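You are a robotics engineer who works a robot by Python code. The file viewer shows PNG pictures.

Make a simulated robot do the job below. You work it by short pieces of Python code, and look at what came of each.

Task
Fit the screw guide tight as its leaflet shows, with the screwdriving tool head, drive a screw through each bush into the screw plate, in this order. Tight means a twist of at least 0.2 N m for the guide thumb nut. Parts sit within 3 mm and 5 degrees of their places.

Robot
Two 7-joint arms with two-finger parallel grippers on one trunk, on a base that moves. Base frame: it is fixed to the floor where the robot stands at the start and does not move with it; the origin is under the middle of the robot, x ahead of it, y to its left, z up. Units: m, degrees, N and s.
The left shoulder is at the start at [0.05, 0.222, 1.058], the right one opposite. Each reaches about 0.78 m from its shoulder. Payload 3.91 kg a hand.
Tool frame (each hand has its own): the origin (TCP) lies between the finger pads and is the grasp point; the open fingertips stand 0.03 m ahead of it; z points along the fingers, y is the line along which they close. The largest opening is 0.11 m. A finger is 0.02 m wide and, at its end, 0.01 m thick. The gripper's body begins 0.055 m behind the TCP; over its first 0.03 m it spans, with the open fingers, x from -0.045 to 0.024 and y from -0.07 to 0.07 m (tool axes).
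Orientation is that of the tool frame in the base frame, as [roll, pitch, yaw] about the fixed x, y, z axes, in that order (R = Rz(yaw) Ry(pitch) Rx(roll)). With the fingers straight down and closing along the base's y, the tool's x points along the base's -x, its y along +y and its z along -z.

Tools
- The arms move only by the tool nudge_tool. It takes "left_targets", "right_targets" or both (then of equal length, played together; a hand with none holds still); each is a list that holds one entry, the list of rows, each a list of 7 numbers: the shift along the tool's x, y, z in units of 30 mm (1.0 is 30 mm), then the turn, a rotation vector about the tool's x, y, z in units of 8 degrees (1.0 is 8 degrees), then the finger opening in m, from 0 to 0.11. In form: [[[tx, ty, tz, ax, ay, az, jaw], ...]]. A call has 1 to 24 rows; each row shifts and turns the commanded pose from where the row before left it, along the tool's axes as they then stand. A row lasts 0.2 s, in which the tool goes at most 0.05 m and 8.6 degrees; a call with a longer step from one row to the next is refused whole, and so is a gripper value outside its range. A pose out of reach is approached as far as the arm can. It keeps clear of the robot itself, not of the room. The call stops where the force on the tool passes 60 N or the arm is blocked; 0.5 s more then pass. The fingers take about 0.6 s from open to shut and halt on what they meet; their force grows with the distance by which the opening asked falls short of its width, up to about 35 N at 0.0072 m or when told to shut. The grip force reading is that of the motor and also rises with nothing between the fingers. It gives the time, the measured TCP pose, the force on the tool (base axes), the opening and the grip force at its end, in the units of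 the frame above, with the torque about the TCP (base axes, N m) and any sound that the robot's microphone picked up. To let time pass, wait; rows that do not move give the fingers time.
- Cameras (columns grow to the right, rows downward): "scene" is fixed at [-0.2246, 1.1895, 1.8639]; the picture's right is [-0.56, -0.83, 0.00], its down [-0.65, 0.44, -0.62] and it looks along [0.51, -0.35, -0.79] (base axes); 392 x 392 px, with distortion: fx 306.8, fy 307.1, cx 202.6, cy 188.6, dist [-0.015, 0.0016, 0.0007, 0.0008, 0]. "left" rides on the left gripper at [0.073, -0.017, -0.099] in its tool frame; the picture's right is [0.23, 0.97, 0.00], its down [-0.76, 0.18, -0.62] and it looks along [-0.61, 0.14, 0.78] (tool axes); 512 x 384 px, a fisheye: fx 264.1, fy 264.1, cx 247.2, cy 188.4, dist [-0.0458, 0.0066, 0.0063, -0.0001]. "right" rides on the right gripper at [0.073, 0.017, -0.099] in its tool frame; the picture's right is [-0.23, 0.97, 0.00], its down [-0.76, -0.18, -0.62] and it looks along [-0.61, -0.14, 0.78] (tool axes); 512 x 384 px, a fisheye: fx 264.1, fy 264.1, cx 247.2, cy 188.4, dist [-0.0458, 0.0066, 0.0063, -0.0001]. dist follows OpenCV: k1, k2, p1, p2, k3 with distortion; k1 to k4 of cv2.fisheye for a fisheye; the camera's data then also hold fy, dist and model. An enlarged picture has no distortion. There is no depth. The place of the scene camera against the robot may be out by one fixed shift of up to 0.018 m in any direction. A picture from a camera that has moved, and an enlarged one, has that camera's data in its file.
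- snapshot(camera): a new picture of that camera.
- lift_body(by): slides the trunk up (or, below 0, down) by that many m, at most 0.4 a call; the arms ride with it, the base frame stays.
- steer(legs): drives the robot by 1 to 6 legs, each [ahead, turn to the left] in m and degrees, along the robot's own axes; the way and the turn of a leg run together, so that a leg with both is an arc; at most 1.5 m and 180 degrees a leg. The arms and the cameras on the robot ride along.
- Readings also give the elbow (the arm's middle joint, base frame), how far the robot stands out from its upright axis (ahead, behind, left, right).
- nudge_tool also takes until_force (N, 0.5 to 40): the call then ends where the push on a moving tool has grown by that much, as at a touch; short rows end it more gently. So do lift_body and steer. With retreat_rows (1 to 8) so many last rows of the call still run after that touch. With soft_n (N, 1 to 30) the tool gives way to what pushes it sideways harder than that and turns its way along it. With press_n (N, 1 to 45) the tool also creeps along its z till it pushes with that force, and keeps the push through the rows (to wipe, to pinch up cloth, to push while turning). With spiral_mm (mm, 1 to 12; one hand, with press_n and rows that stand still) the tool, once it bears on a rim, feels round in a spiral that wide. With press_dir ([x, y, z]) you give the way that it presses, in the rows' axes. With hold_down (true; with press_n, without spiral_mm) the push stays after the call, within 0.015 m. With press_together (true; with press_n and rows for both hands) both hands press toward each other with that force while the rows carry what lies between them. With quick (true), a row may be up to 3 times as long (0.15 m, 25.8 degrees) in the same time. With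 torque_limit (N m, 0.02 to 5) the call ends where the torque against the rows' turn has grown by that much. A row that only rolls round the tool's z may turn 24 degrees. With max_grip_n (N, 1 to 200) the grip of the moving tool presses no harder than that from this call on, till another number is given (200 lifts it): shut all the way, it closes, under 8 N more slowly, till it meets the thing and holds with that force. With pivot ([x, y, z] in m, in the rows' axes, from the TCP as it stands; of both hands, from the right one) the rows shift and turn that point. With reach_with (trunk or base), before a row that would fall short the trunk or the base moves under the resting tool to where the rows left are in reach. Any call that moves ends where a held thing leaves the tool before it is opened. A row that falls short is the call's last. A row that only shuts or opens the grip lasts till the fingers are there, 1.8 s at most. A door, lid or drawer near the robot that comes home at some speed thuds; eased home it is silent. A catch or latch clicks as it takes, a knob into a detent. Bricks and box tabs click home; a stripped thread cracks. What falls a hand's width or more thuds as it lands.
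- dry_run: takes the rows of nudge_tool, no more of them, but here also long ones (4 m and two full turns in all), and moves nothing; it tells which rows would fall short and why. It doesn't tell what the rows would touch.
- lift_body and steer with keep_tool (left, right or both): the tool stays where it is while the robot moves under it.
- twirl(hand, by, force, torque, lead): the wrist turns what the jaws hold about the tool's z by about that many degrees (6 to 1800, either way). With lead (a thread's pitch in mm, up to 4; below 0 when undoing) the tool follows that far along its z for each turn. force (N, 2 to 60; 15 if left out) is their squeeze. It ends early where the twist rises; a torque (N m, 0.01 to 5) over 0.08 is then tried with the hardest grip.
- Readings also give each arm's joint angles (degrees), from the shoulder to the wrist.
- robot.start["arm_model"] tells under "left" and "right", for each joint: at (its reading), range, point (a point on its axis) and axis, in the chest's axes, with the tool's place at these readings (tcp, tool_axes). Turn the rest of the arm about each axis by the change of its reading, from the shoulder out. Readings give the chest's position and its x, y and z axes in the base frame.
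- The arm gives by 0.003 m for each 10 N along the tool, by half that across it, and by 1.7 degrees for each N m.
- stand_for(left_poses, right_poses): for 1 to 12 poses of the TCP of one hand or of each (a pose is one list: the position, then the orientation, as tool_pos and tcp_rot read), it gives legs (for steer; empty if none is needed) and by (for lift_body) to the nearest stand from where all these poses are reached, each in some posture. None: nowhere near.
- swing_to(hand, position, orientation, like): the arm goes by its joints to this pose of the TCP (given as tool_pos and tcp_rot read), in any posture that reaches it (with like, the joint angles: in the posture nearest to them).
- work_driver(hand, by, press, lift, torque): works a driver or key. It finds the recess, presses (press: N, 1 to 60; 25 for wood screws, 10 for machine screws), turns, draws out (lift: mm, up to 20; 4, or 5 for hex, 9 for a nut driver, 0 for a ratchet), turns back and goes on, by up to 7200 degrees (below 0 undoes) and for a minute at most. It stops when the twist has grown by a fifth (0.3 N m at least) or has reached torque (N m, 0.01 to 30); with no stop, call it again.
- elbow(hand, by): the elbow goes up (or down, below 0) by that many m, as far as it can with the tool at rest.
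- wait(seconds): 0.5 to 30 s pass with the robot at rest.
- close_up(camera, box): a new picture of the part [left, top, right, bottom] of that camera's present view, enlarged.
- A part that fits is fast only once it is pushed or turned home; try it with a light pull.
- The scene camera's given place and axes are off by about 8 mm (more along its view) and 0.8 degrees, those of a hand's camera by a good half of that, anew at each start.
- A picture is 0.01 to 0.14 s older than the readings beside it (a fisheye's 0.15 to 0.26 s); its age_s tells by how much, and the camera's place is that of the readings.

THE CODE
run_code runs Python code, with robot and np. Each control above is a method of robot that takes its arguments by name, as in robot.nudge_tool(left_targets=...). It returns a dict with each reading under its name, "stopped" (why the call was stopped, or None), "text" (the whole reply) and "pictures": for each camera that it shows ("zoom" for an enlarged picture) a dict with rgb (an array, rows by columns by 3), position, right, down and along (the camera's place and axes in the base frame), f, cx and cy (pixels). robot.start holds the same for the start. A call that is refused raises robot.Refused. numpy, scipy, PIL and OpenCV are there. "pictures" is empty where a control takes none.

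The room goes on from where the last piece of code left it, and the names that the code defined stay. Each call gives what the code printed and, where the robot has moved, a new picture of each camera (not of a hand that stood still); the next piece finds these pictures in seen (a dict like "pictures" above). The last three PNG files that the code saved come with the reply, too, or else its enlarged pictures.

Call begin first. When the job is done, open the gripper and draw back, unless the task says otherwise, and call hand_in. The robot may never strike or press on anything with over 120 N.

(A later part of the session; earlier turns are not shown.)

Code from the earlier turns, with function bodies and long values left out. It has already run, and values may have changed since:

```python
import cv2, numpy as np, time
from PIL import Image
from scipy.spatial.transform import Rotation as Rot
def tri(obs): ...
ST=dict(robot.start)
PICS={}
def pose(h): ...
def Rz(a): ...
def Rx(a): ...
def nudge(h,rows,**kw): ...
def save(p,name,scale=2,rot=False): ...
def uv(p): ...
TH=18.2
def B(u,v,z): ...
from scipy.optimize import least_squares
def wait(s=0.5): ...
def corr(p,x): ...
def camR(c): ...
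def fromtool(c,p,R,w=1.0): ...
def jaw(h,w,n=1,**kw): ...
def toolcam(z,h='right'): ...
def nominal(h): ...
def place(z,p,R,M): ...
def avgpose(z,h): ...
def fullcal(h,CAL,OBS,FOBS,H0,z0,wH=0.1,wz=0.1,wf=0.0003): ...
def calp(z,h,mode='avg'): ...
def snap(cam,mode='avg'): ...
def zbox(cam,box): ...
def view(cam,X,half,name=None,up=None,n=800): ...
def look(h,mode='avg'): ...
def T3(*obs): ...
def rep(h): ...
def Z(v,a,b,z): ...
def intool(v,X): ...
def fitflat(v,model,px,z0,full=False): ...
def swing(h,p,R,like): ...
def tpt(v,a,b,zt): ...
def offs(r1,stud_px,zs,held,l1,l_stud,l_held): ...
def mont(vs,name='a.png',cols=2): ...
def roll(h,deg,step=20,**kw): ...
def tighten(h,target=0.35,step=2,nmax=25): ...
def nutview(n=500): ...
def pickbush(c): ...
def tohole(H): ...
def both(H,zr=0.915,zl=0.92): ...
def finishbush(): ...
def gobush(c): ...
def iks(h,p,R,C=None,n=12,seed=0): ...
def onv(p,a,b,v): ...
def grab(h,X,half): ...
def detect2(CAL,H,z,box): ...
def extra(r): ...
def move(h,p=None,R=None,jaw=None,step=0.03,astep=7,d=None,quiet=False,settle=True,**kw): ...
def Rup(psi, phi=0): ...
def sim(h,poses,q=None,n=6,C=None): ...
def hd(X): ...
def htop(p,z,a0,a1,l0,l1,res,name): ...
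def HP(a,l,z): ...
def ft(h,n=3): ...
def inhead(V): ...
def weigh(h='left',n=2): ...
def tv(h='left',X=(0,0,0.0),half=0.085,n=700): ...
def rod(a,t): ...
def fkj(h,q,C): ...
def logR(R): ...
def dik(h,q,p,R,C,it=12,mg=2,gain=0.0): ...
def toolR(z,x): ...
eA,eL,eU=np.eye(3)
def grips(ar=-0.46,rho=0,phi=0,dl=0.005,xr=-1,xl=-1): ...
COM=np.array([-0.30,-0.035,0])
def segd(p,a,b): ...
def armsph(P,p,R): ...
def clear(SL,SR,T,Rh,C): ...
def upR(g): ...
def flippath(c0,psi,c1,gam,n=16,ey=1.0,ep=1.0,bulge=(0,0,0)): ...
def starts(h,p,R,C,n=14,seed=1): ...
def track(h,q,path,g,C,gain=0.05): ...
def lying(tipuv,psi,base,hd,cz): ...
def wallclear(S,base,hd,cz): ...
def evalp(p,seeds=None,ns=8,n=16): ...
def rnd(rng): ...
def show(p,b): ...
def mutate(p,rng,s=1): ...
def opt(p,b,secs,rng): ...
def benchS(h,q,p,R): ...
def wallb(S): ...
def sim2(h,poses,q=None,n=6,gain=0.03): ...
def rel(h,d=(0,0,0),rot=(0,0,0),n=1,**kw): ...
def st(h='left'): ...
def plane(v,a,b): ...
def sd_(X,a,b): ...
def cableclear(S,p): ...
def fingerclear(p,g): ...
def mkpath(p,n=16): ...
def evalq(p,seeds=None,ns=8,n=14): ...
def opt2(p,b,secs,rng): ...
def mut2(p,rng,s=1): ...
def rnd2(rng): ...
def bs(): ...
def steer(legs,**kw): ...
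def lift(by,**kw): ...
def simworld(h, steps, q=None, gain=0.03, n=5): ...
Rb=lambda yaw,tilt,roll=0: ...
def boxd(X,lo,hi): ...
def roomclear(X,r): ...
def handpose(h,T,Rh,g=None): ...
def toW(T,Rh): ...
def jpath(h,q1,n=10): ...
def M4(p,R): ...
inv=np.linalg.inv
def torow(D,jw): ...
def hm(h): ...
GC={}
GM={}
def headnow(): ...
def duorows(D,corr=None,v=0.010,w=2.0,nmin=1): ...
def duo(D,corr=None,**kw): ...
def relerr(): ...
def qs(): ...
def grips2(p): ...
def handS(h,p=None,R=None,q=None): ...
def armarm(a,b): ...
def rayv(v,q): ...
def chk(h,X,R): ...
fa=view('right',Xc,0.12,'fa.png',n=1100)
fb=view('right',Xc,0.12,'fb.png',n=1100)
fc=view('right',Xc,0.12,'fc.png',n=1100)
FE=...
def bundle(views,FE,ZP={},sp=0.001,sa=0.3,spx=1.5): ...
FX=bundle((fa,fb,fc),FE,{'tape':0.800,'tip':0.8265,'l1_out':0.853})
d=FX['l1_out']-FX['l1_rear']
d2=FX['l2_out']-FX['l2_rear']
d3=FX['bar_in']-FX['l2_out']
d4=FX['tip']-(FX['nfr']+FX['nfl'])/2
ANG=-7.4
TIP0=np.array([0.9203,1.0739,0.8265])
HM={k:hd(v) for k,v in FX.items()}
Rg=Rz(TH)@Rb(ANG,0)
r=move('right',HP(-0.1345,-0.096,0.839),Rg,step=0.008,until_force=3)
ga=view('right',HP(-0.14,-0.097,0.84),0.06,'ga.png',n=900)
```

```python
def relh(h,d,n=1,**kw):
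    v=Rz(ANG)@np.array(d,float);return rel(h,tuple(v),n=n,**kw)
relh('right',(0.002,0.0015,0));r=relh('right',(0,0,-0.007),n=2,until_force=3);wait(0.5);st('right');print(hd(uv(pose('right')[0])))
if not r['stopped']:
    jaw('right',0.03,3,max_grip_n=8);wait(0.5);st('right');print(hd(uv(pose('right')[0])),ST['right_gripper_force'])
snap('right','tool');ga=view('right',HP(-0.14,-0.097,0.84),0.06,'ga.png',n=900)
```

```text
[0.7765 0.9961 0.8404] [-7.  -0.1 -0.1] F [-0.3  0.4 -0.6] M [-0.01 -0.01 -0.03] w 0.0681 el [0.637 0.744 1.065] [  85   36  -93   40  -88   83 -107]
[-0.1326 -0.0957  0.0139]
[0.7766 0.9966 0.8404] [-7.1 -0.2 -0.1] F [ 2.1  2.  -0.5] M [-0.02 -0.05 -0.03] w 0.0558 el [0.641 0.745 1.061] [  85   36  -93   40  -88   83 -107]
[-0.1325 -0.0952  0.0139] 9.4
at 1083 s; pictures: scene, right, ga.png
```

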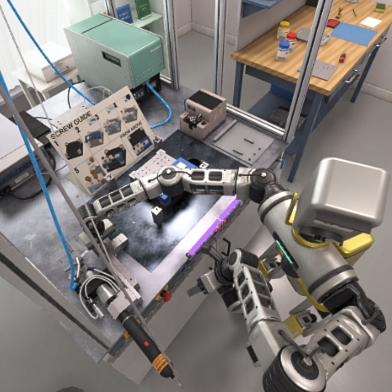

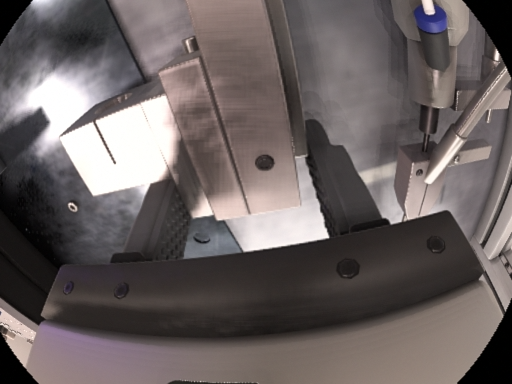

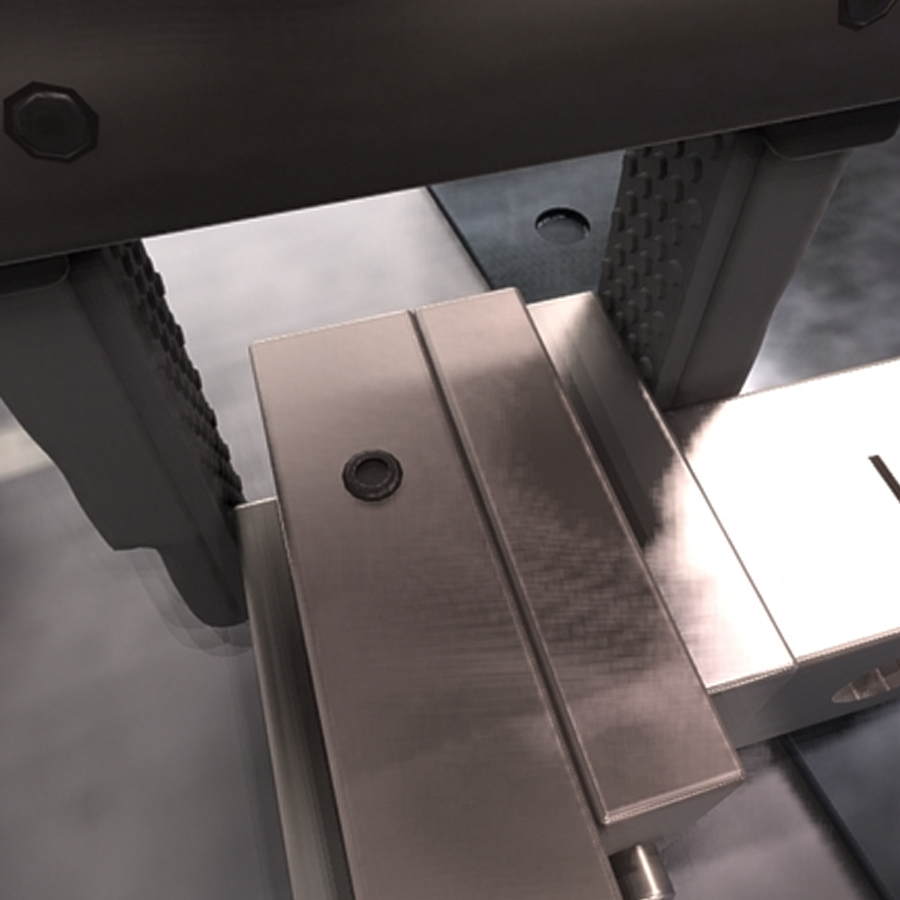

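```python
jaw('right',0.066,2);relh('right',(0.006,-0.002,0));wait(0.5);print(hd(uv(pose('right')[0])))
jaw('right',0.03,3,max_grip_n=8);wait(0.5);st('right');print(hd(uv(pose('right')[0])),ST['right_gripper_force'])
snap('right','tool');ga=view('right',HP(-0.14,-0.097,0.84),0.06,'ga.png',n=900)
```

```text
[-0.1275 -0.0979  0.0121]
[0.7824 0.9929 0.8402] [-7.2  0.2 -0.2] F [-0.6 -2.8  0.6] M [ 0.14 -0.02  0.05] w 0.0491 el [0.641 0.745 1.062] [  85   36  -93   38  -88   83 -109]
[-0.1264 -0.0981  0.0137] 9.7
at 1087 s; pictures: scene, right, ga.png
```

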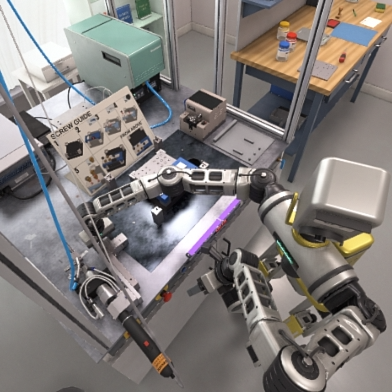

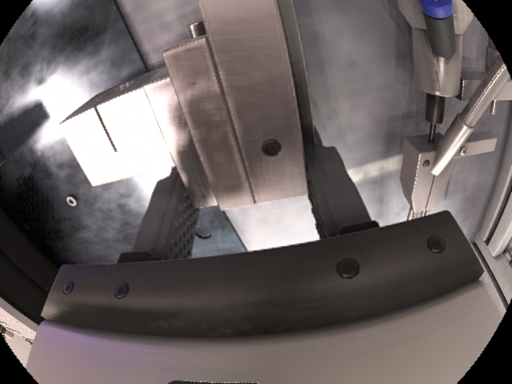

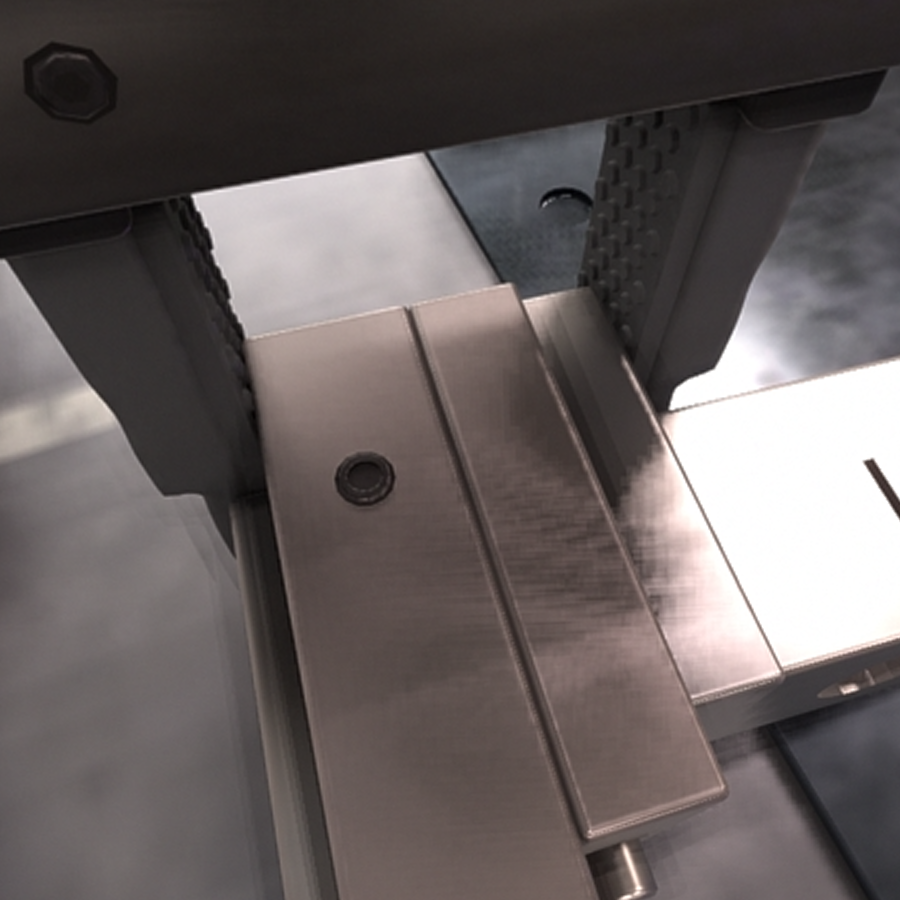

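```python
jaw('right',0.066,2)
move('right',HP(-0.121,-0.0985,0.845),Rz(TH)@Rb(ANG,0),step=0.005,until_force=3,quiet=True)
Rt=Rz(TH)@Rb(ANG,26)
r=move('right',HP(-0.122,-0.0985,0.845),Rt,astep=3,until_force=3);print(hd(uv(pose('right')[0])))
if not r['stopped']:
    r=move('right',HP(-0.1225,-0.0985,0.8375),Rt,step=0.003,until_force=3);print(hd(uv(pose('right')[0])))
```

```text
right t 1091.8 uvz [0.7886 0.9915 0.8464] ypr [ -7.3 -25.9   0.4] F [ 0.4 -0.3 -0.2] M [0.02 0.03 0.  ] w 0.0657 gf 0.0 q [  89   40 -104   62 -110   78  -84]
[-0.12   -0.0987  0.0199]
right t 1093.4 uvz [0.7848 0.9918 0.8384] ypr [ -7.6 -26.2   0.1] F [0.3 0.  0.2] M [-0.01  0.01 -0.02] w 0.0657 gf 0.0 q [  88   40 -104   61 -111   78  -83]
[-0.1238 -0.0989  0.0119]
at 1093 s; pictures: scene, right
```

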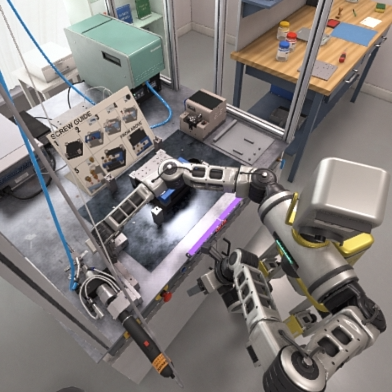

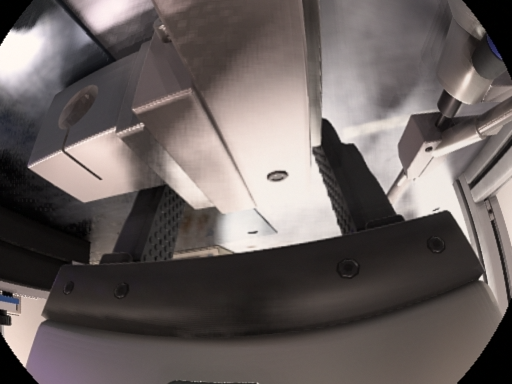

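```python
relh('right',(0,-0.0005,-0.001))
jaw('right',0.0525,3,max_grip_n=8);wait(0.5);st('right');print(hd(uv(pose('right')[0])),ST['right_gripper_force'])
for i in range(6):
    relh('right',(-0.0012,0,0));F,M=ft('right',2);print(hd(uv(pose('right')[0])),inhead(F).round(1),inhead(M).round(2))
    if inhead(F)[0]>1.5: break
snap('right','tool');ga=view('right',HP(-0.13,-0.09,0.84),0.05,'ga.png',n=800)
gb=view('right',HP(-0.04,0,0.8265),0.05,'gb.png',n=800)
```

```text
[0.7864 0.9913 0.8357] [ -7.6 -26.2   0.2] F [0.3 0.4 0.1] M [ 0.01  0.03 -0.02] w 0.0525 el [0.653 0.723 1.074] [  88   40 -104   62 -111   78  -83]
[-0.1221 -0.0992  0.0092] 0.1
[-0.1233 -0.0984  0.0094] [ 0.   0.3 -0.1] [ 0.  0. -0.]
[-0.1251 -0.0995  0.0099] [ 0.2 -0.2  0.1] [-0.   -0.    0.01]
[-0.1262 -0.1009  0.0102] [ 0.  0. -0.] [-0.01 -0.    0.  ]
[-0.1268 -0.0995  0.0093] [2.6 0.3 0.3] [ 0.02  0.01 -0.07]
at 1102 s; pictures: scene, right, ga.png, gb.png
```

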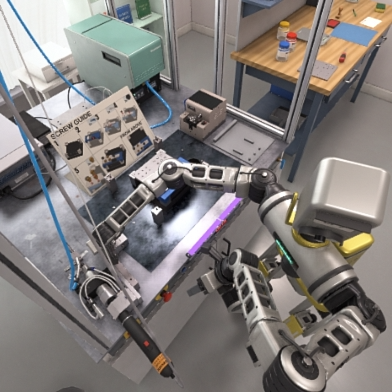

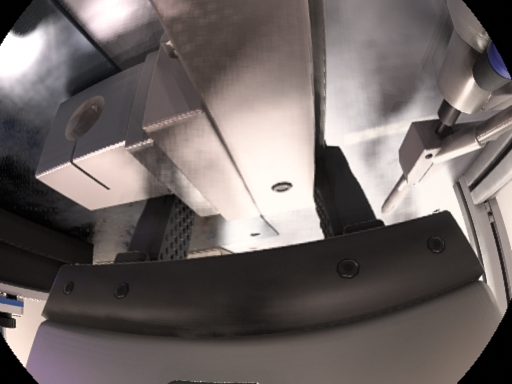

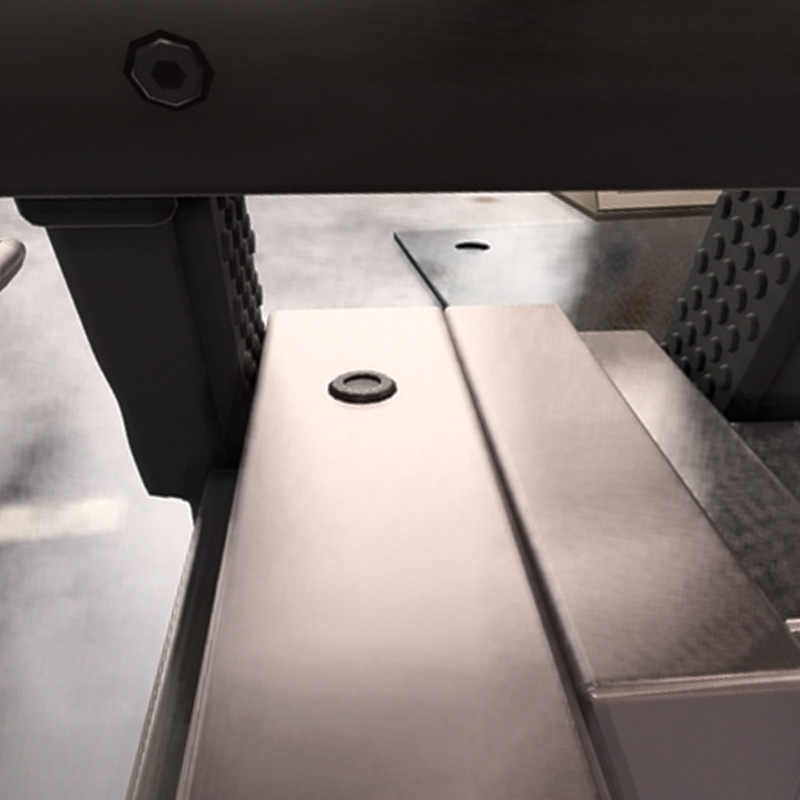

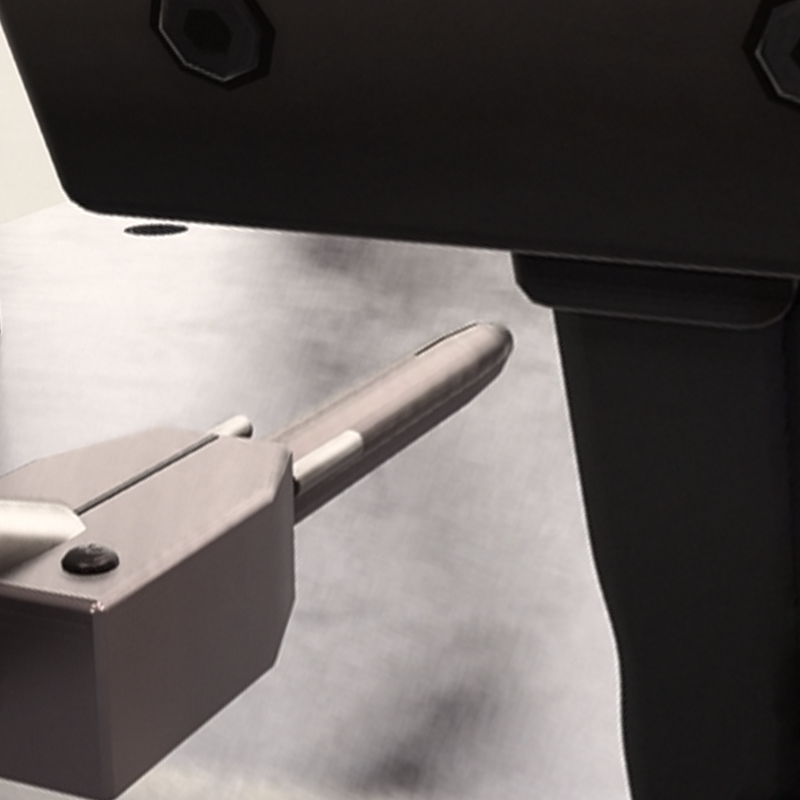

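```python
relh('right',(0.0012,0,0))
def HW(): return M4(B(*TIP0),Rz(TH+ANG))
gl=grips(-0.455,23,22,0.008,-1,1)['left'];GLn=M4(*gl);ML_=HW()@GLn
hov=ML_@M4([0,0,-0.075],np.eye(3));print(uv(hov[:3,3]),uv(ML_[:3,3]))
for M_ in (hov,ML_): print(chk('left',M_[:3,3],M_[:3,:3]))
move('left',B(0.41,1.02,0.95),hov[:3,:3],step=0.02,until_force=3)
move('left',hov[:3,3],hov[:3,:3],step=0.015,until_force=3);wait(0.5);bs()
snap('left','tool');la_=view('left',HP(-0.46,0,0.8265),0.08,'la.png',up=B(*(Rz(ANG)@eA)),n=900)
htop(la_['z'],0.8265,-0.56,-0.37,-0.07,0.07,0.0002,'gt.png')
```

```text
[0.4344 1.1067 0.8973] [0.4657 1.13   0.8333]
(np.float64(0.145), np.float64(0.046), np.float64(0.0002), array([ 107.,   12., -116.,   91., -103.,   49.,   15.]))
(np.float64(0.11), np.float64(0.006), np.float64(0.0001), array([  98.,    5., -120.,   76., -103.,   43.,   10.]))
left t 1107.8 uvz [0.4123 1.02   0.9491] ypr [163.6  19.9 -24.6] F [-0.2  0.5 -0. ] M [ 0.03 -0.03  0.04] w 0.0698 gf 0.1 q [ 115   12 -110  108 -103   59   29]
left t 1112.8 uvz [0.4333 1.1054 0.8969] ypr [163.5  20.6 -24.7] F [-0.3  0.1 -0. ] M [-0.01 -0.01 -0.03] w 0.0698 gf 0.0 q [ 107   13 -116   92 -104   50   15]
base [0.1642 0.6601] hd 61.9 chest z 1.0847 elL [0.083 1.077 1.16 ] elR [0.654 0.725 1.074] L [0.433 1.105 0.897] R [0.782 0.992 0.836]
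at 1113 s; pictures: scene, left, la.png, gt.png
```

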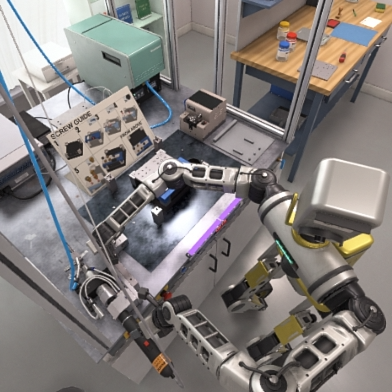

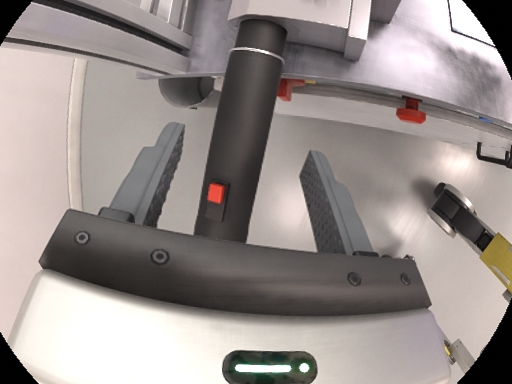

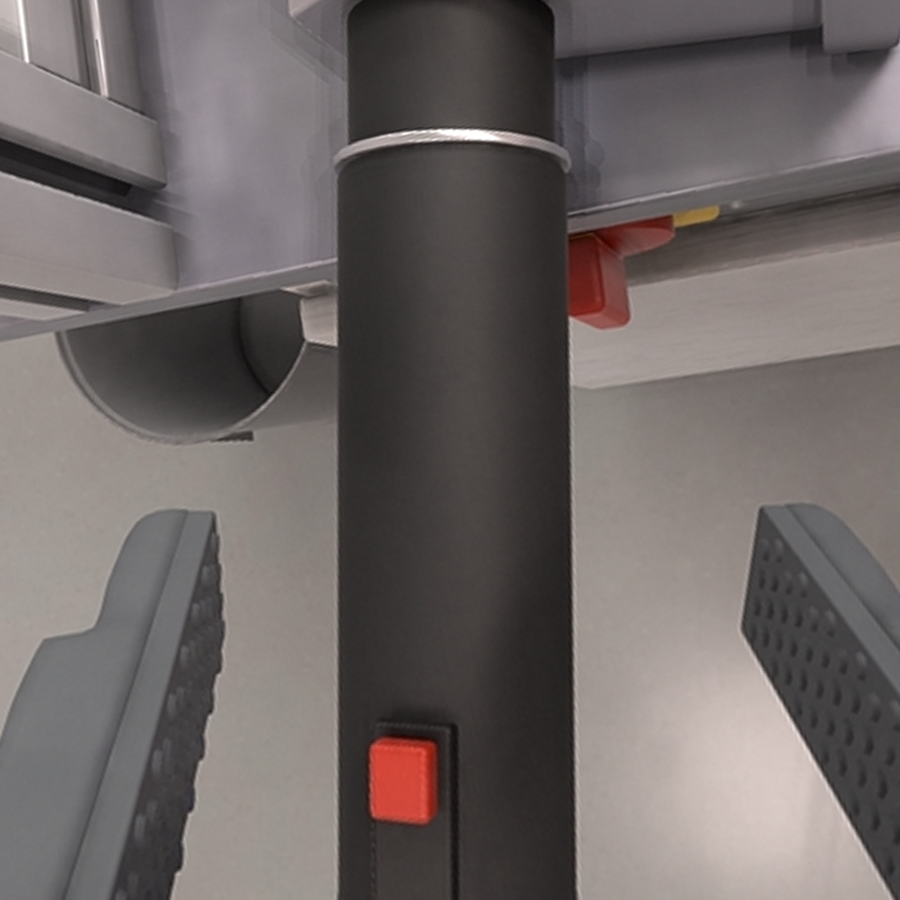

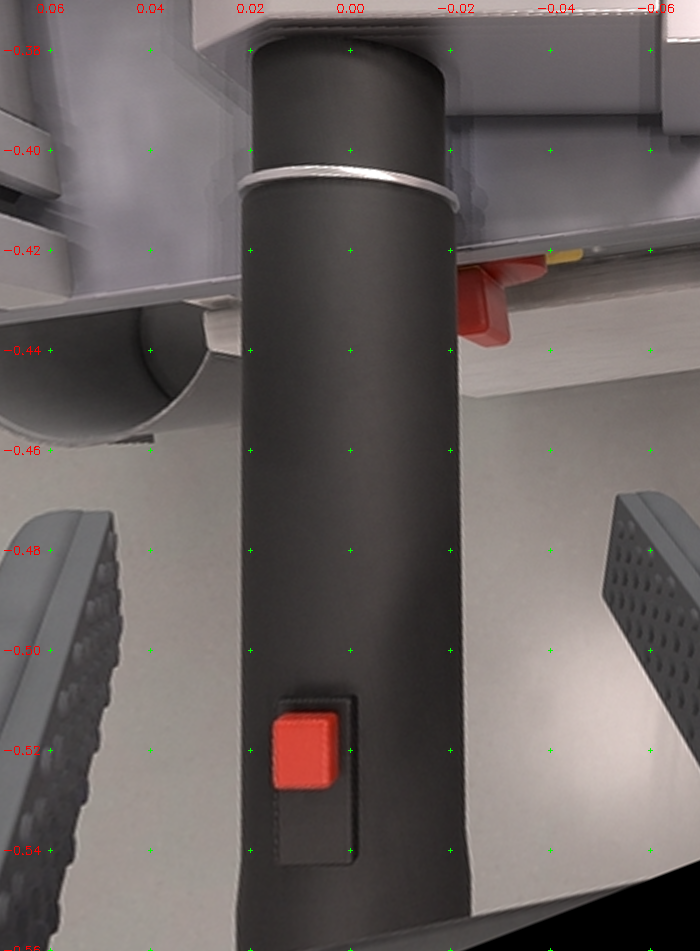

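```python
jaw('left',0.06,1)
r=move('left',ML_[:3,3],ML_[:3,:3],step=0.01,until_force=3)
E=inv(ML_)@hm('left');print((E[:3,3]*1000).round(1),np.degrees(Rot.from_matrix(E[:3,:3]).as_rotvec()).round(1))
jaw('left',0.043,2,max_grip_n=8);wait(0.5);st('left');st('right')
snap('left','tool');save(PICS['left'],'l.png',2);bs()
```

```text
left t 1118.0 uvz [0.4641 1.1328 0.8344] ypr [164.   20.1 -24.4] F [0.1 0.1 0.1] M [-0.03 -0.02 -0.02] w 0.0599 gf 0.1 q [  97    6 -117   76 -105   45    9]
[-1.8 -2.8 -0.7] [-0.1 -0.2 -0.3]
[0.4638 1.1323 0.8346] [164.   20.1 -24.4] F [-0.2 -0.9 -0.2] M [-0.03  0.02  0.01] w 0.045 el [0.121 1.072 1.111] [  97    6 -117   76 -105   45    9]
[0.7818 0.9914 0.8359] [ -7.8 -26.3   0.2] F [-0.1  0.3  0. ] M [-0.02  0.02 -0.02] w 0.0521 el [0.654 0.725 1.074] [  88   40 -104   63 -111   78  -82]
base [0.1642 0.6601] hd 61.9 chest z 1.0847 elL [0.121 1.072 1.111] elR [0.654 0.725 1.074] L [0.464 1.132 0.835] R [0.782 0.991 0.836]
at 1120 s; pictures: scene, left, l.png
```

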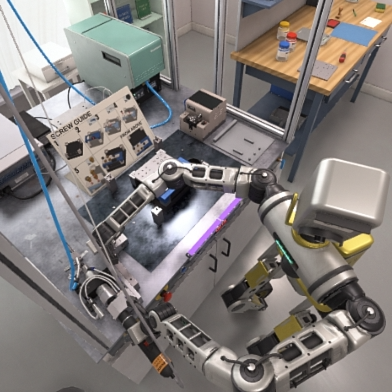

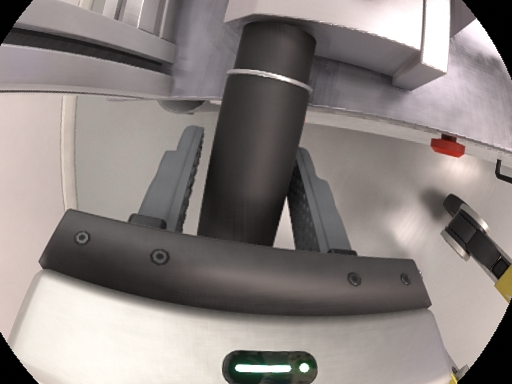

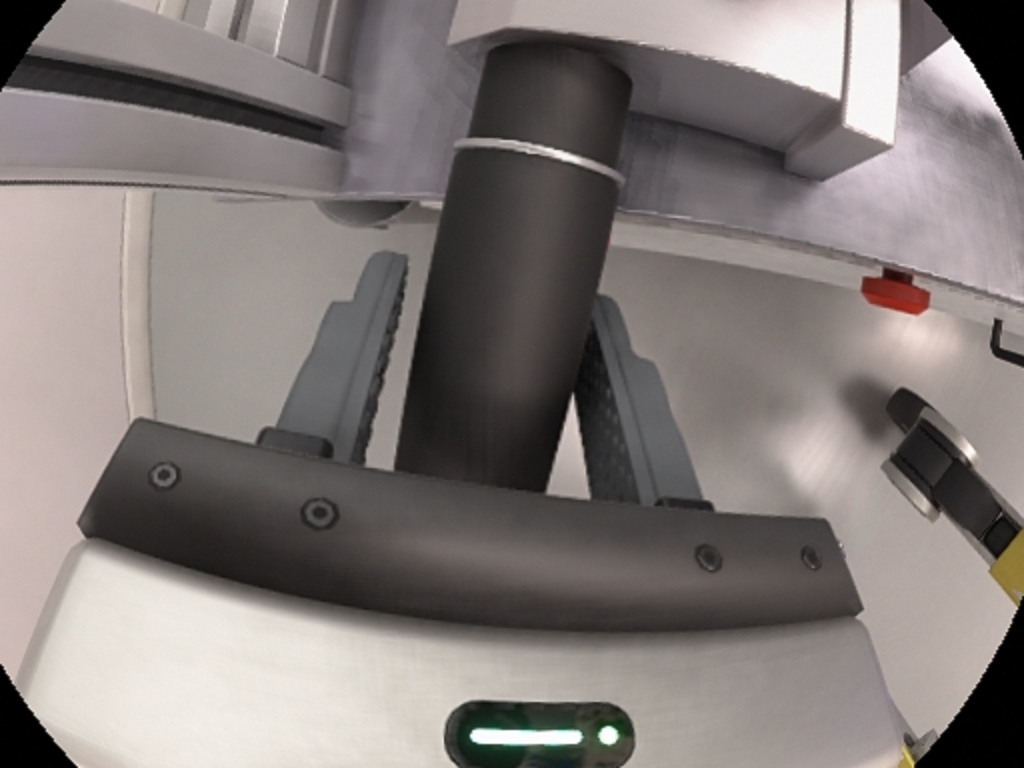

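```python
nudge('left',[[0.0012/0.03,0.0026/0.03,0.0018/0.03,0,0,0,0.046]]);wait(0.5);st('left')
E=inv(ML_)@hm('left');print((E[:3,3]*1000).round(1),np.degrees(Rot.from_matrix(E[:3,:3]).as_rotvec()).round(1))
H0=HW()
for h in('left','right'): GC[h]=inv(H0)@hm(h);GM[h]=GC[h].copy()
jaw('right',0.03,2,max_grip_n=200);jaw('left',0.02,2,max_grip_n=200);wait(0.5)
def ft2(n=2):
    A={h:[] for h in GC}
    for i in range(n):
        r=wait(0.5)
        for h in GC: A[h].append(np.concatenate([r.get(h+'_mean force',r[h+'_force']),r[h+'_moment']]))
    return {h:np.mean(A[h],0) for h in GC}
def showft(W):
    Rh=headnow()[:3,:3]
    print('  '.join('%s F%s M%s w%.4f'%(h[0].upper(),(Rh.T@W[h][:3]).round(1),(Rh.T@W[h][3:]).round(2),ST[h+'_grip_width']) for h in('left','right')),'sum',uv(W['left'][:3]+W['right'][:3]).round(1))
W=ft2();showft(W);print(relerr(),ST['left_gripper_force'],ST['right_gripper_force'])
snap('right','tool');snap('left','tool');REF={h:PICS[h] for h in GC}
def zz():
    a=robot.close_up(camera='right',box=[330,110,458,238])['pictures']['zoom']['rgb'];b=robot.close_up(camera='left',box=[190,0,350,160])['pictures']['zoom']['rgb'];return a,b
ZR=zz();print(ZR[0].shape,ZR[1].shape)
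Image.fromarray(np.hstack([cv2.resize(x,(700,700)) for x in ZR])).save('z.png')
```

```text
[0.4655 1.1295 0.8321] [164.   20.1 -24.4] F [-0.9  0.3  0. ] M [ 0.01 -0.01 -0.03] w 0.0455 el [0.119 1.075 1.108] [  96    5 -118   76 -105   45   10]
[-0.5  1.   0.8] [-0.1 -0.2 -0.3]
L F[-1.6  2.2  0.6] M[ 0.07 -0.01  0.  ] w0.0403  R F[1.4 2.7 0.2] M[ 0.   -0.    0.06] w0.0488 sum [0.5 4.9 0.8]
(array([-0. ,  1.6, -0.7]), array([ 0.2, -0. , -0. ])) 35.1 35.0
(512, 512, 3) (512, 512, 3)
at 1124 s; pictures: scene, right, left, z.png
```

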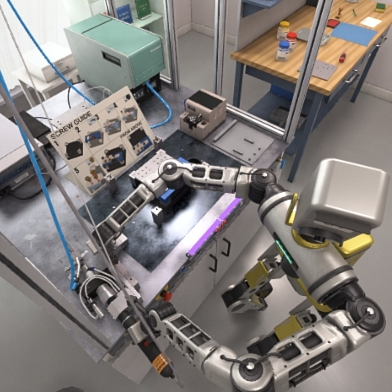

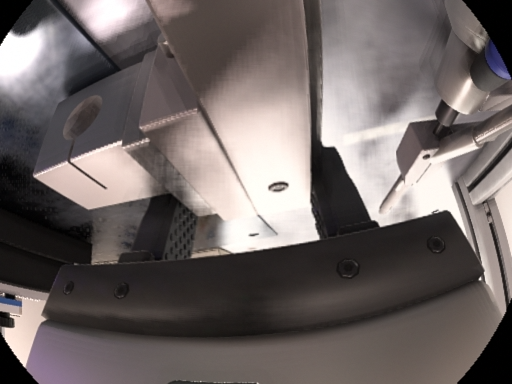

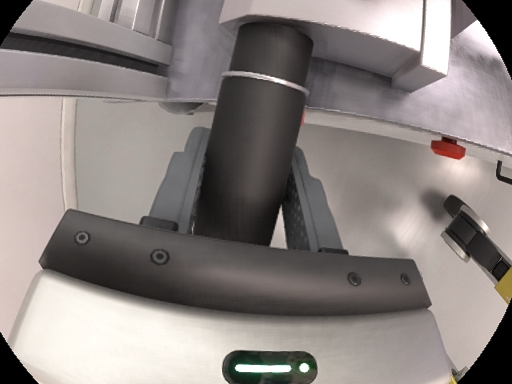

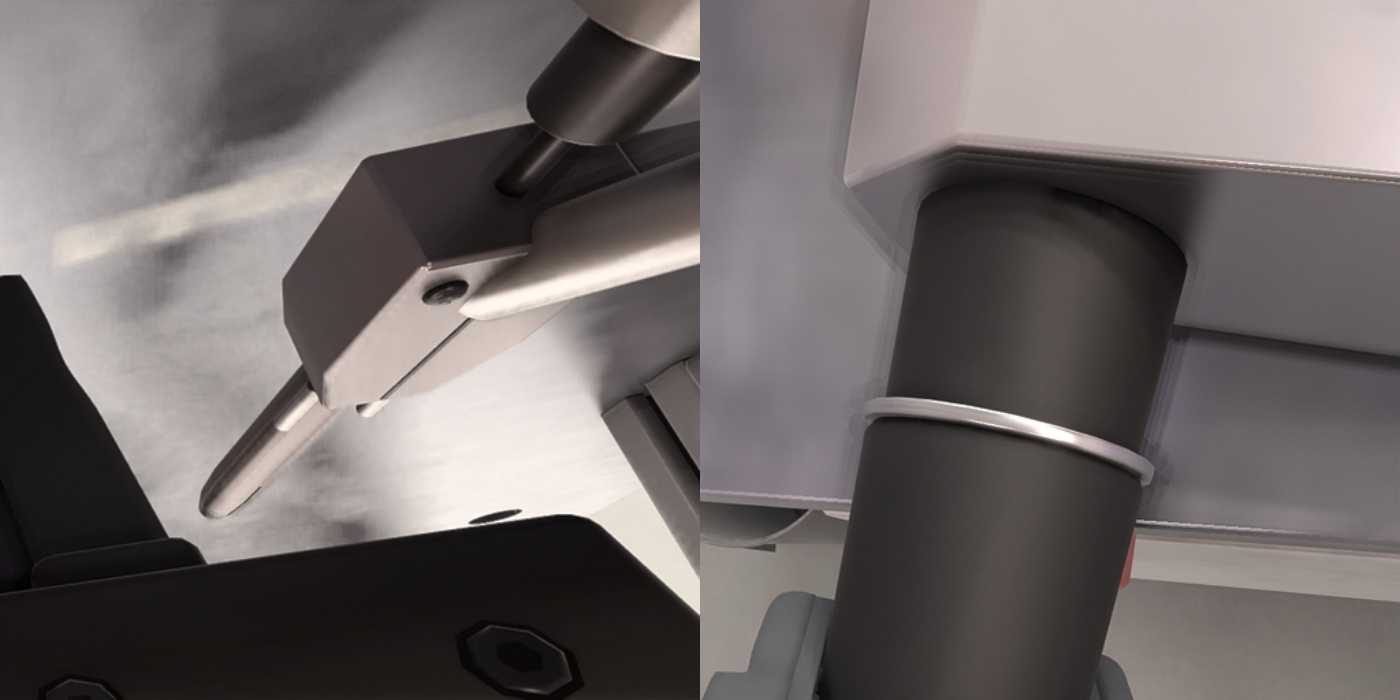

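```python
GM={h:inv(H0)@hm(h) for h in GC}
def wmove(d=(0,0,0),rot=(0,0,0),about=None,corr=None,**kw):
    # rigid move given in bench axes (rot in degrees about head point 'about')
    H=headnow();c=(H@[*(COM if about is None else about),1])[:3];Rw=Rot.from_rotvec(B(*np.radians(rot))).as_matrix()
    Wm=M4(c+B(*d)-Rw@c,Rw);return duo(inv(H)@Wm@H,corr,**kw)
BX={'r1':('right',[330,110,458,238]),'r2':('right',[130,110,300,240]),'l1':('left',[190,0,350,160])}
def shots(): return {k:robot.close_up(camera=c,box=b)['pictures']['zoom']['rgb'] for k,(c,b) in BX.items()}
def edges(im):
    g=cv2.cvtColor(im,cv2.COLOR_RGB2GRAY);g=cv2.GaussianBlur(g,(0,0),1.2);return cv2.Canny(g,12,35)>0
SR=shots();SRE={k:edges(v) for k,v in SR.items()}
def slip(name='slip.png'):
    S=shots();out=[]
    for k in BX:
        im=np.clip(255*(S[k]/255.)**0.75,0,255).astype(np.uint8);im[SRE[k]]=(0,255,0);out.append(cv2.resize(im,(int(im.shape[1]*600/im.shape[0]),600)))
    Image.fromarray(np.hstack(out)).save(name);return S
for i in range(7):
    wmove((0,0,0.003));W=ft2(1);showft(W);print('   z',pose('left')[0][2],pose('right')[0][2])
    if max(-W['left'][2],-W['right'][2])>25: break
slip();
```

```text
L F[ 0.8  3.3 -5.3] M[ 0.13 -0.08 -0.  ] w0.0403  R F[-0.7 -0.4 -4. ] M[ 0.06 -0.01  0.11] w0.0488 sum [ 0.4  2.8 -9.4]
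   z 0.8322 0.8361
L F[ 2.8 -1.5 -8.9] M[ 0.02 -0.   -0.06] w0.0403  R F[  1.5  -1.3 -10.5] M[-0.15  0.22  0.1 ] w0.0488 sum [  3.8  -3.5 -19.5]
   z 0.8333 0.837
L F[  2.4  -2.2 -12.4] M[ 0.05 -0.08 -0.01] w0.0403  R F[  2.3  -1.7 -14.1] M[-0.12  0.21  0.11] w0.0488 sum [  4.   -4.7 -26.5]
   z 0.8335 0.8371
L F[  0.8  -0.2 -12.1] M[-0.07 -0.03 -0.17] w0.0403  R F[  2.7  -0.3 -15. ] M[-0.45  0.23 -0.05] w0.0488 sum [  3.1  -1.4 -27.1]
   z 0.8379 0.8413
L F[  3.6  -0.7 -14.4] M[-0.07 -0.   -0.11] w0.0403  R F[ -1.    1.2 -15.2] M[-0.48  0.2   0.  ] w0.0488 sum [  2.4  -0.3 -29.6]
   z 0.8409 0.8443
L F[  2.2  -0.1 -15. ] M[-0.05 -0.15 -0.08] w0.0403  R F[ -0.6   0.4 -16.1] M[-0.53  0.14  0.06] w0.0488 sum [  1.3  -0.4 -31.2]
   z 0.843 0.8462
L F[  2.6  -0.6 -17.1] M[-0.03 -0.18 -0.08] w0.0403  R F[ -2.2   1.2 -15.9] M[-0.57  0.12  0.03] w0.0488 sum [  0.3  -0.1 -33. ]
   z 0.8498 0.8541
at 1133 s; pictures: scene, right, left, slip.png
```

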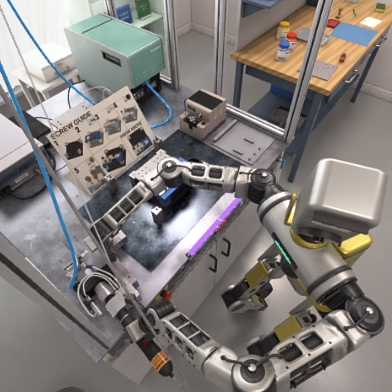

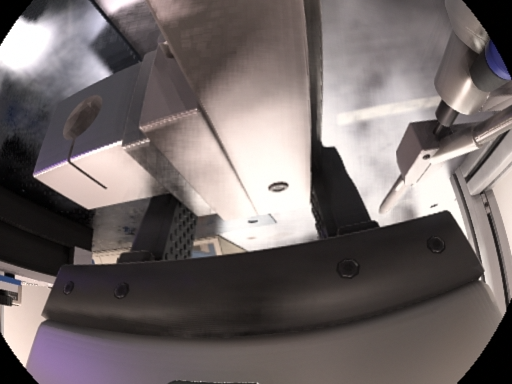

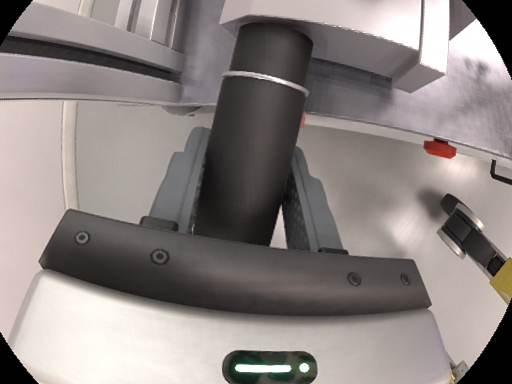

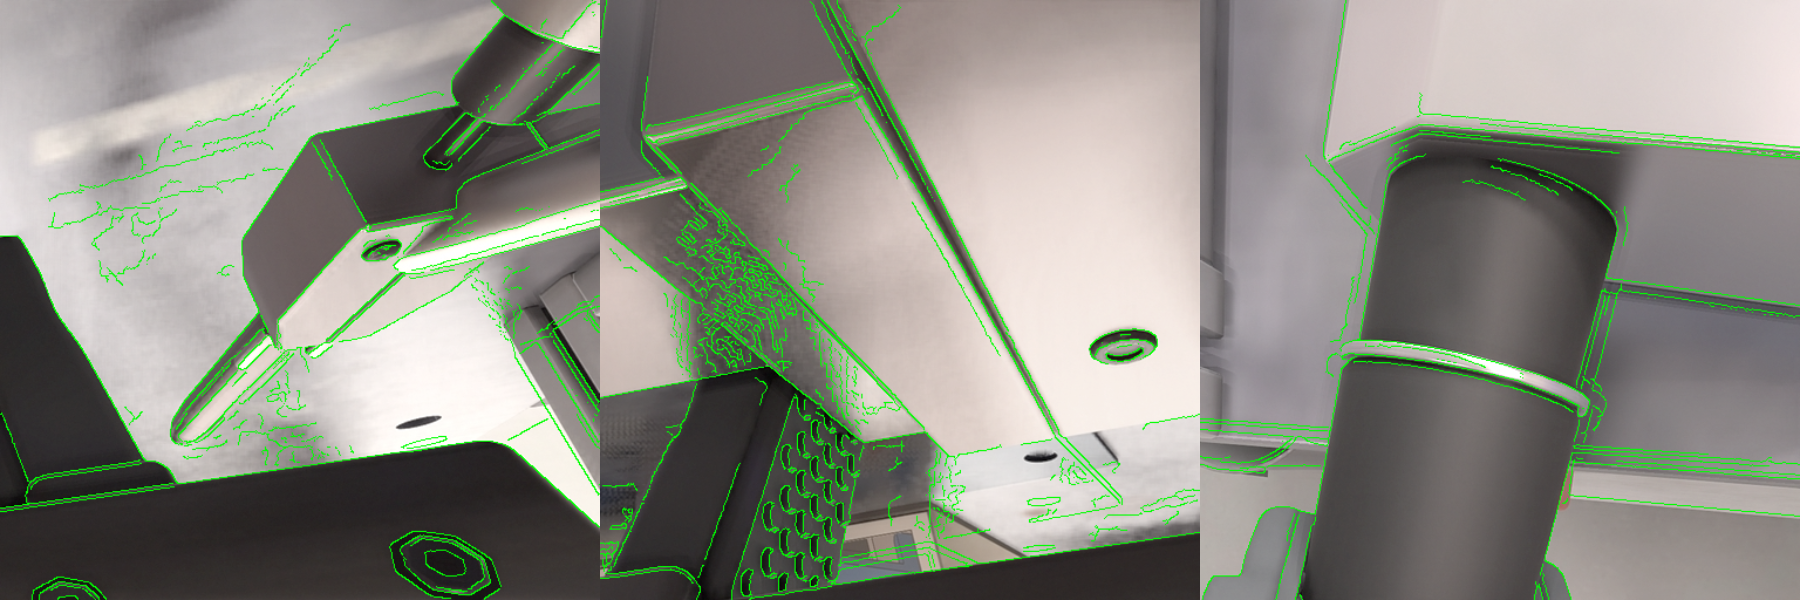

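```python
def sk(v): return np.array([[0,-v[2],v[1]],[v[2],0,-v[0]],[-v[1],v[0],0]])
CAP={'left':np.array([29,32,29,0.55,0.2,0.35]),'right':np.array([29,35,29,0.8,0.3,0.6])}
def inH(W):
    Rh=headnow()[:3,:3];return {h:np.concatenate([Rh.T@W[h][:3],Rh.T@W[h][3:]]) for h in W}
def balance(W,gain=0.6,force=False):
    w=inH(W);r=GM['left'][:3,3]-GM['right'][:3,3]
    A=np.eye(6);A[3:,:3]=sk(r)      # wrench at left -> at right
    net=w['right']+A@w['left']
    SL=np.diag(1/CAP['left']);SR_=np.diag(1/CAP['right'])
    x=np.linalg.lstsq(np.vstack([SL,SR_@A]),np.concatenate([np.zeros(6),SR_@net]),rcond=None)[0]
    e=x-w['left'];eR=A@e
    Cc=np.diag([0.00025]*3+[0.03]*3);d=-(Cc+A.T@Cc@A)@e*gain
    big=max(np.abs(e[:3]).max()/3,np.abs(e[3:]).max()/0.11,np.abs(eR[3:]).max()/0.15)
    if big<1 and not force: return None
    d*=min(1,0.003/max(1e-9,np.linalg.norm(d[:3])),np.radians(0.8)/max(1e-9,np.linalg.norm(d[3:])))
    Rl=GC['left'][:3,:3];return {'left':M4(Rl.T@d[:3],Rot.from_rotvec(Rl.T@d[3:]).as_matrix())}
for i in range(3):
    c=balance(W)
    if c is None: break
    print((c['left'][:3,3]*1000).round(1),np.degrees(Rot.from_matrix(c['left'][:3,:3]).as_rotvec()).round(2))
    duo(np.eye(4),c,nmin=2);W=ft2(2);showft(W)
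wait(10);W=ft2(2);showft(W);print(pose('left')[0][2],pose('right')[0][2],ST['chest position'])
slip();
```

```text
[0.7 0.1 0.5] [0.31 0.32 0.12]
L F[  3.   -0.3 -16.7] M[-0.03 -0.12  0.  ] w0.0403  R F[ -2.2   0.7 -16.5] M[-0.56  0.08  0.07] w0.0488 sum [  0.6  -0.3 -33.2]
[ 0.8 -0.3  0.5] [0.31 0.21 0.12]
L F[ -0.7  -0.1 -16.6] M[ 0.14 -0.1  -0.06] w0.0401  R F[  1.4   0.5 -16.9] M[-0.74 -0.09 -0.18] w0.0488 sum [  0.7  -0.1 -33.5]
[ 0.1  0.5 -1.9] [ 0.7  -0.04  0.16]
L F[ -0.6   0.1 -16.5] M[-0.09 -0.14 -0.03] w0.0401  R F[  1.3   0.2 -16.9] M[-0.58 -0.09 -0.14] w0.0488 sum [  0.7   0.  -33.4]
L F[ -0.6   0.1 -16.7] M[-0.1  -0.11 -0.06] w0.0401  R F[  1.1   0.2 -17.1] M[-0.56 -0.07 -0.09] w0.0488 sum [  0.6  -0.  -33.8]
0.8507 0.8562 [-0.0485, 0.6767, 1.0844]
at 1150 s; pictures: scene, slip.png
```

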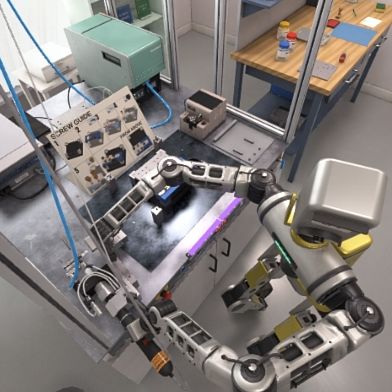

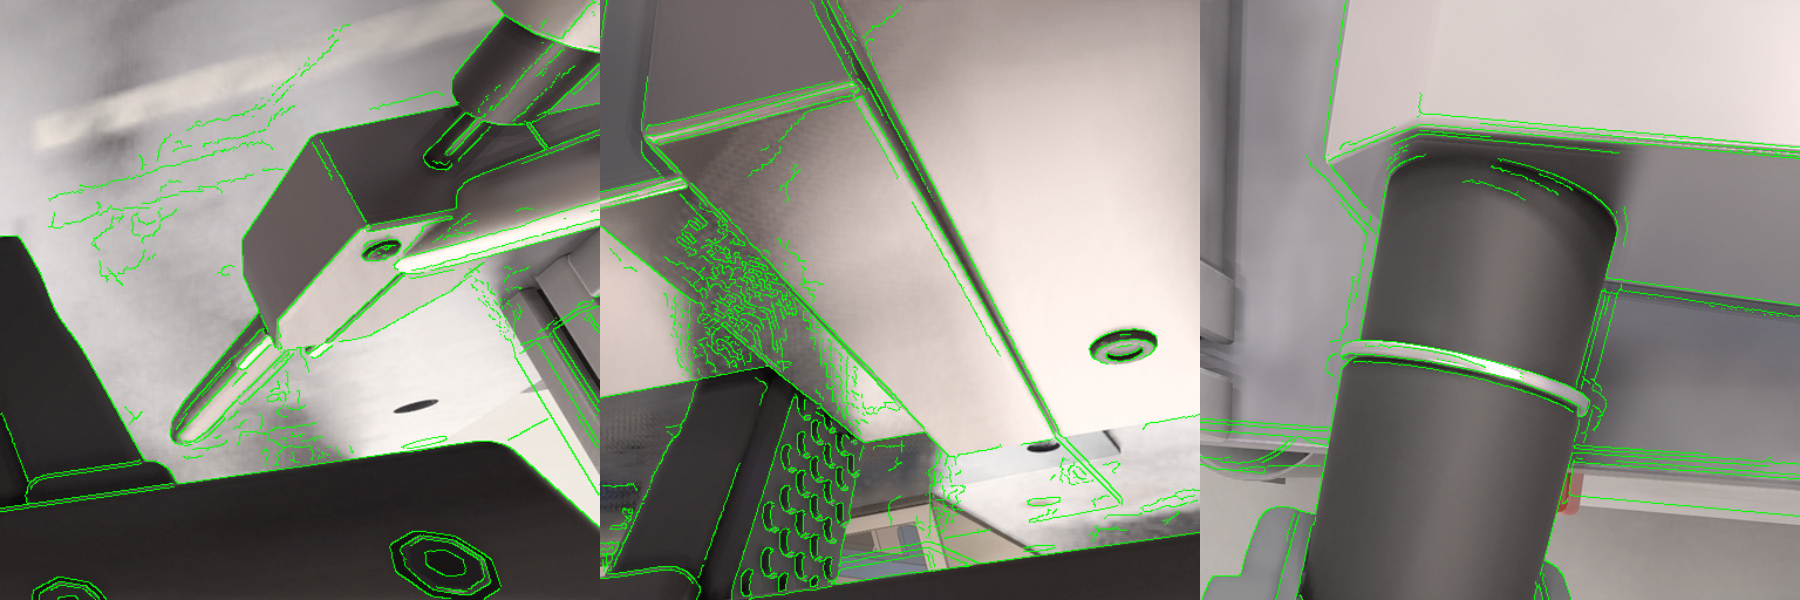

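```python
def hstat():
    H=headnow();Rh=Rz(-TH)@H[:3,:3]
    print('  tip',uv(H[:3,3]),'pitch %.1f yaw %.1f lz %.1f'%(np.degrees(np.arctan2(-Rh[2,0],Rh[2,2])),np.degrees(np.arctan2(-Rh[0,1],Rh[1,1])),np.degrees(np.arcsin(Rh[2,1]))),'cz %.3f'%ST['chest position'][2],qs(),*relerr())
hstat()
lift(0.02,until_force=10);W=ft2(1);showft(W);hstat()
lift(0.05,until_force=10);W=ft2(1);showft(W);hstat()
slip();
```

```text
tip [0.9211 1.0732 0.8463] pitch -0.2 yaw -7.5 lz -0.4 cz 1.084 L[  99    6 -117   79 -106   46   11] R[  91   40 -104   64 -110   81  -83] [ 0.5 -0.2 -0.1] [ 1.8 -0.4 -0.2]
L F[  0.9  -0.5 -18. ] M[ 0.02 -0.14 -0.02] w0.0401  R F[ -0.4   0.5 -16.5] M[-0.64 -0.09 -0.06] w0.0488 sum [  0.3  -0.3 -34.5]
  tip [0.9223 1.0723 0.8657] pitch 0.1 yaw -7.5 lz -0.5 cz 1.106 L[  99    6 -117   79 -107   46   12] R[  91   40 -104   64 -110   81  -83] [-0.4  0.4  2.3] [ 1.9 -0.3 -0.2]
L F[ -0.3  -0.2 -17.7] M[ 0.16 -0.16  0.05] w0.0401  R F[  0.4   0.6 -17. ] M[-0.82 -0.16 -0.26] w0.0488 sum [  0.1   0.  -34.7]
  tip [0.9223 1.0726 0.9157] pitch 0.0 yaw -7.5 lz -0.6 cz 1.156 L[  99    6 -117   79 -106   46   11] R[  91   40 -104   64 -110   81  -83] [ 0.1  0.4 -0.3] [ 2.  -0.4 -0.1]
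at 1157 s; pictures: scene, right, left, slip.png
```

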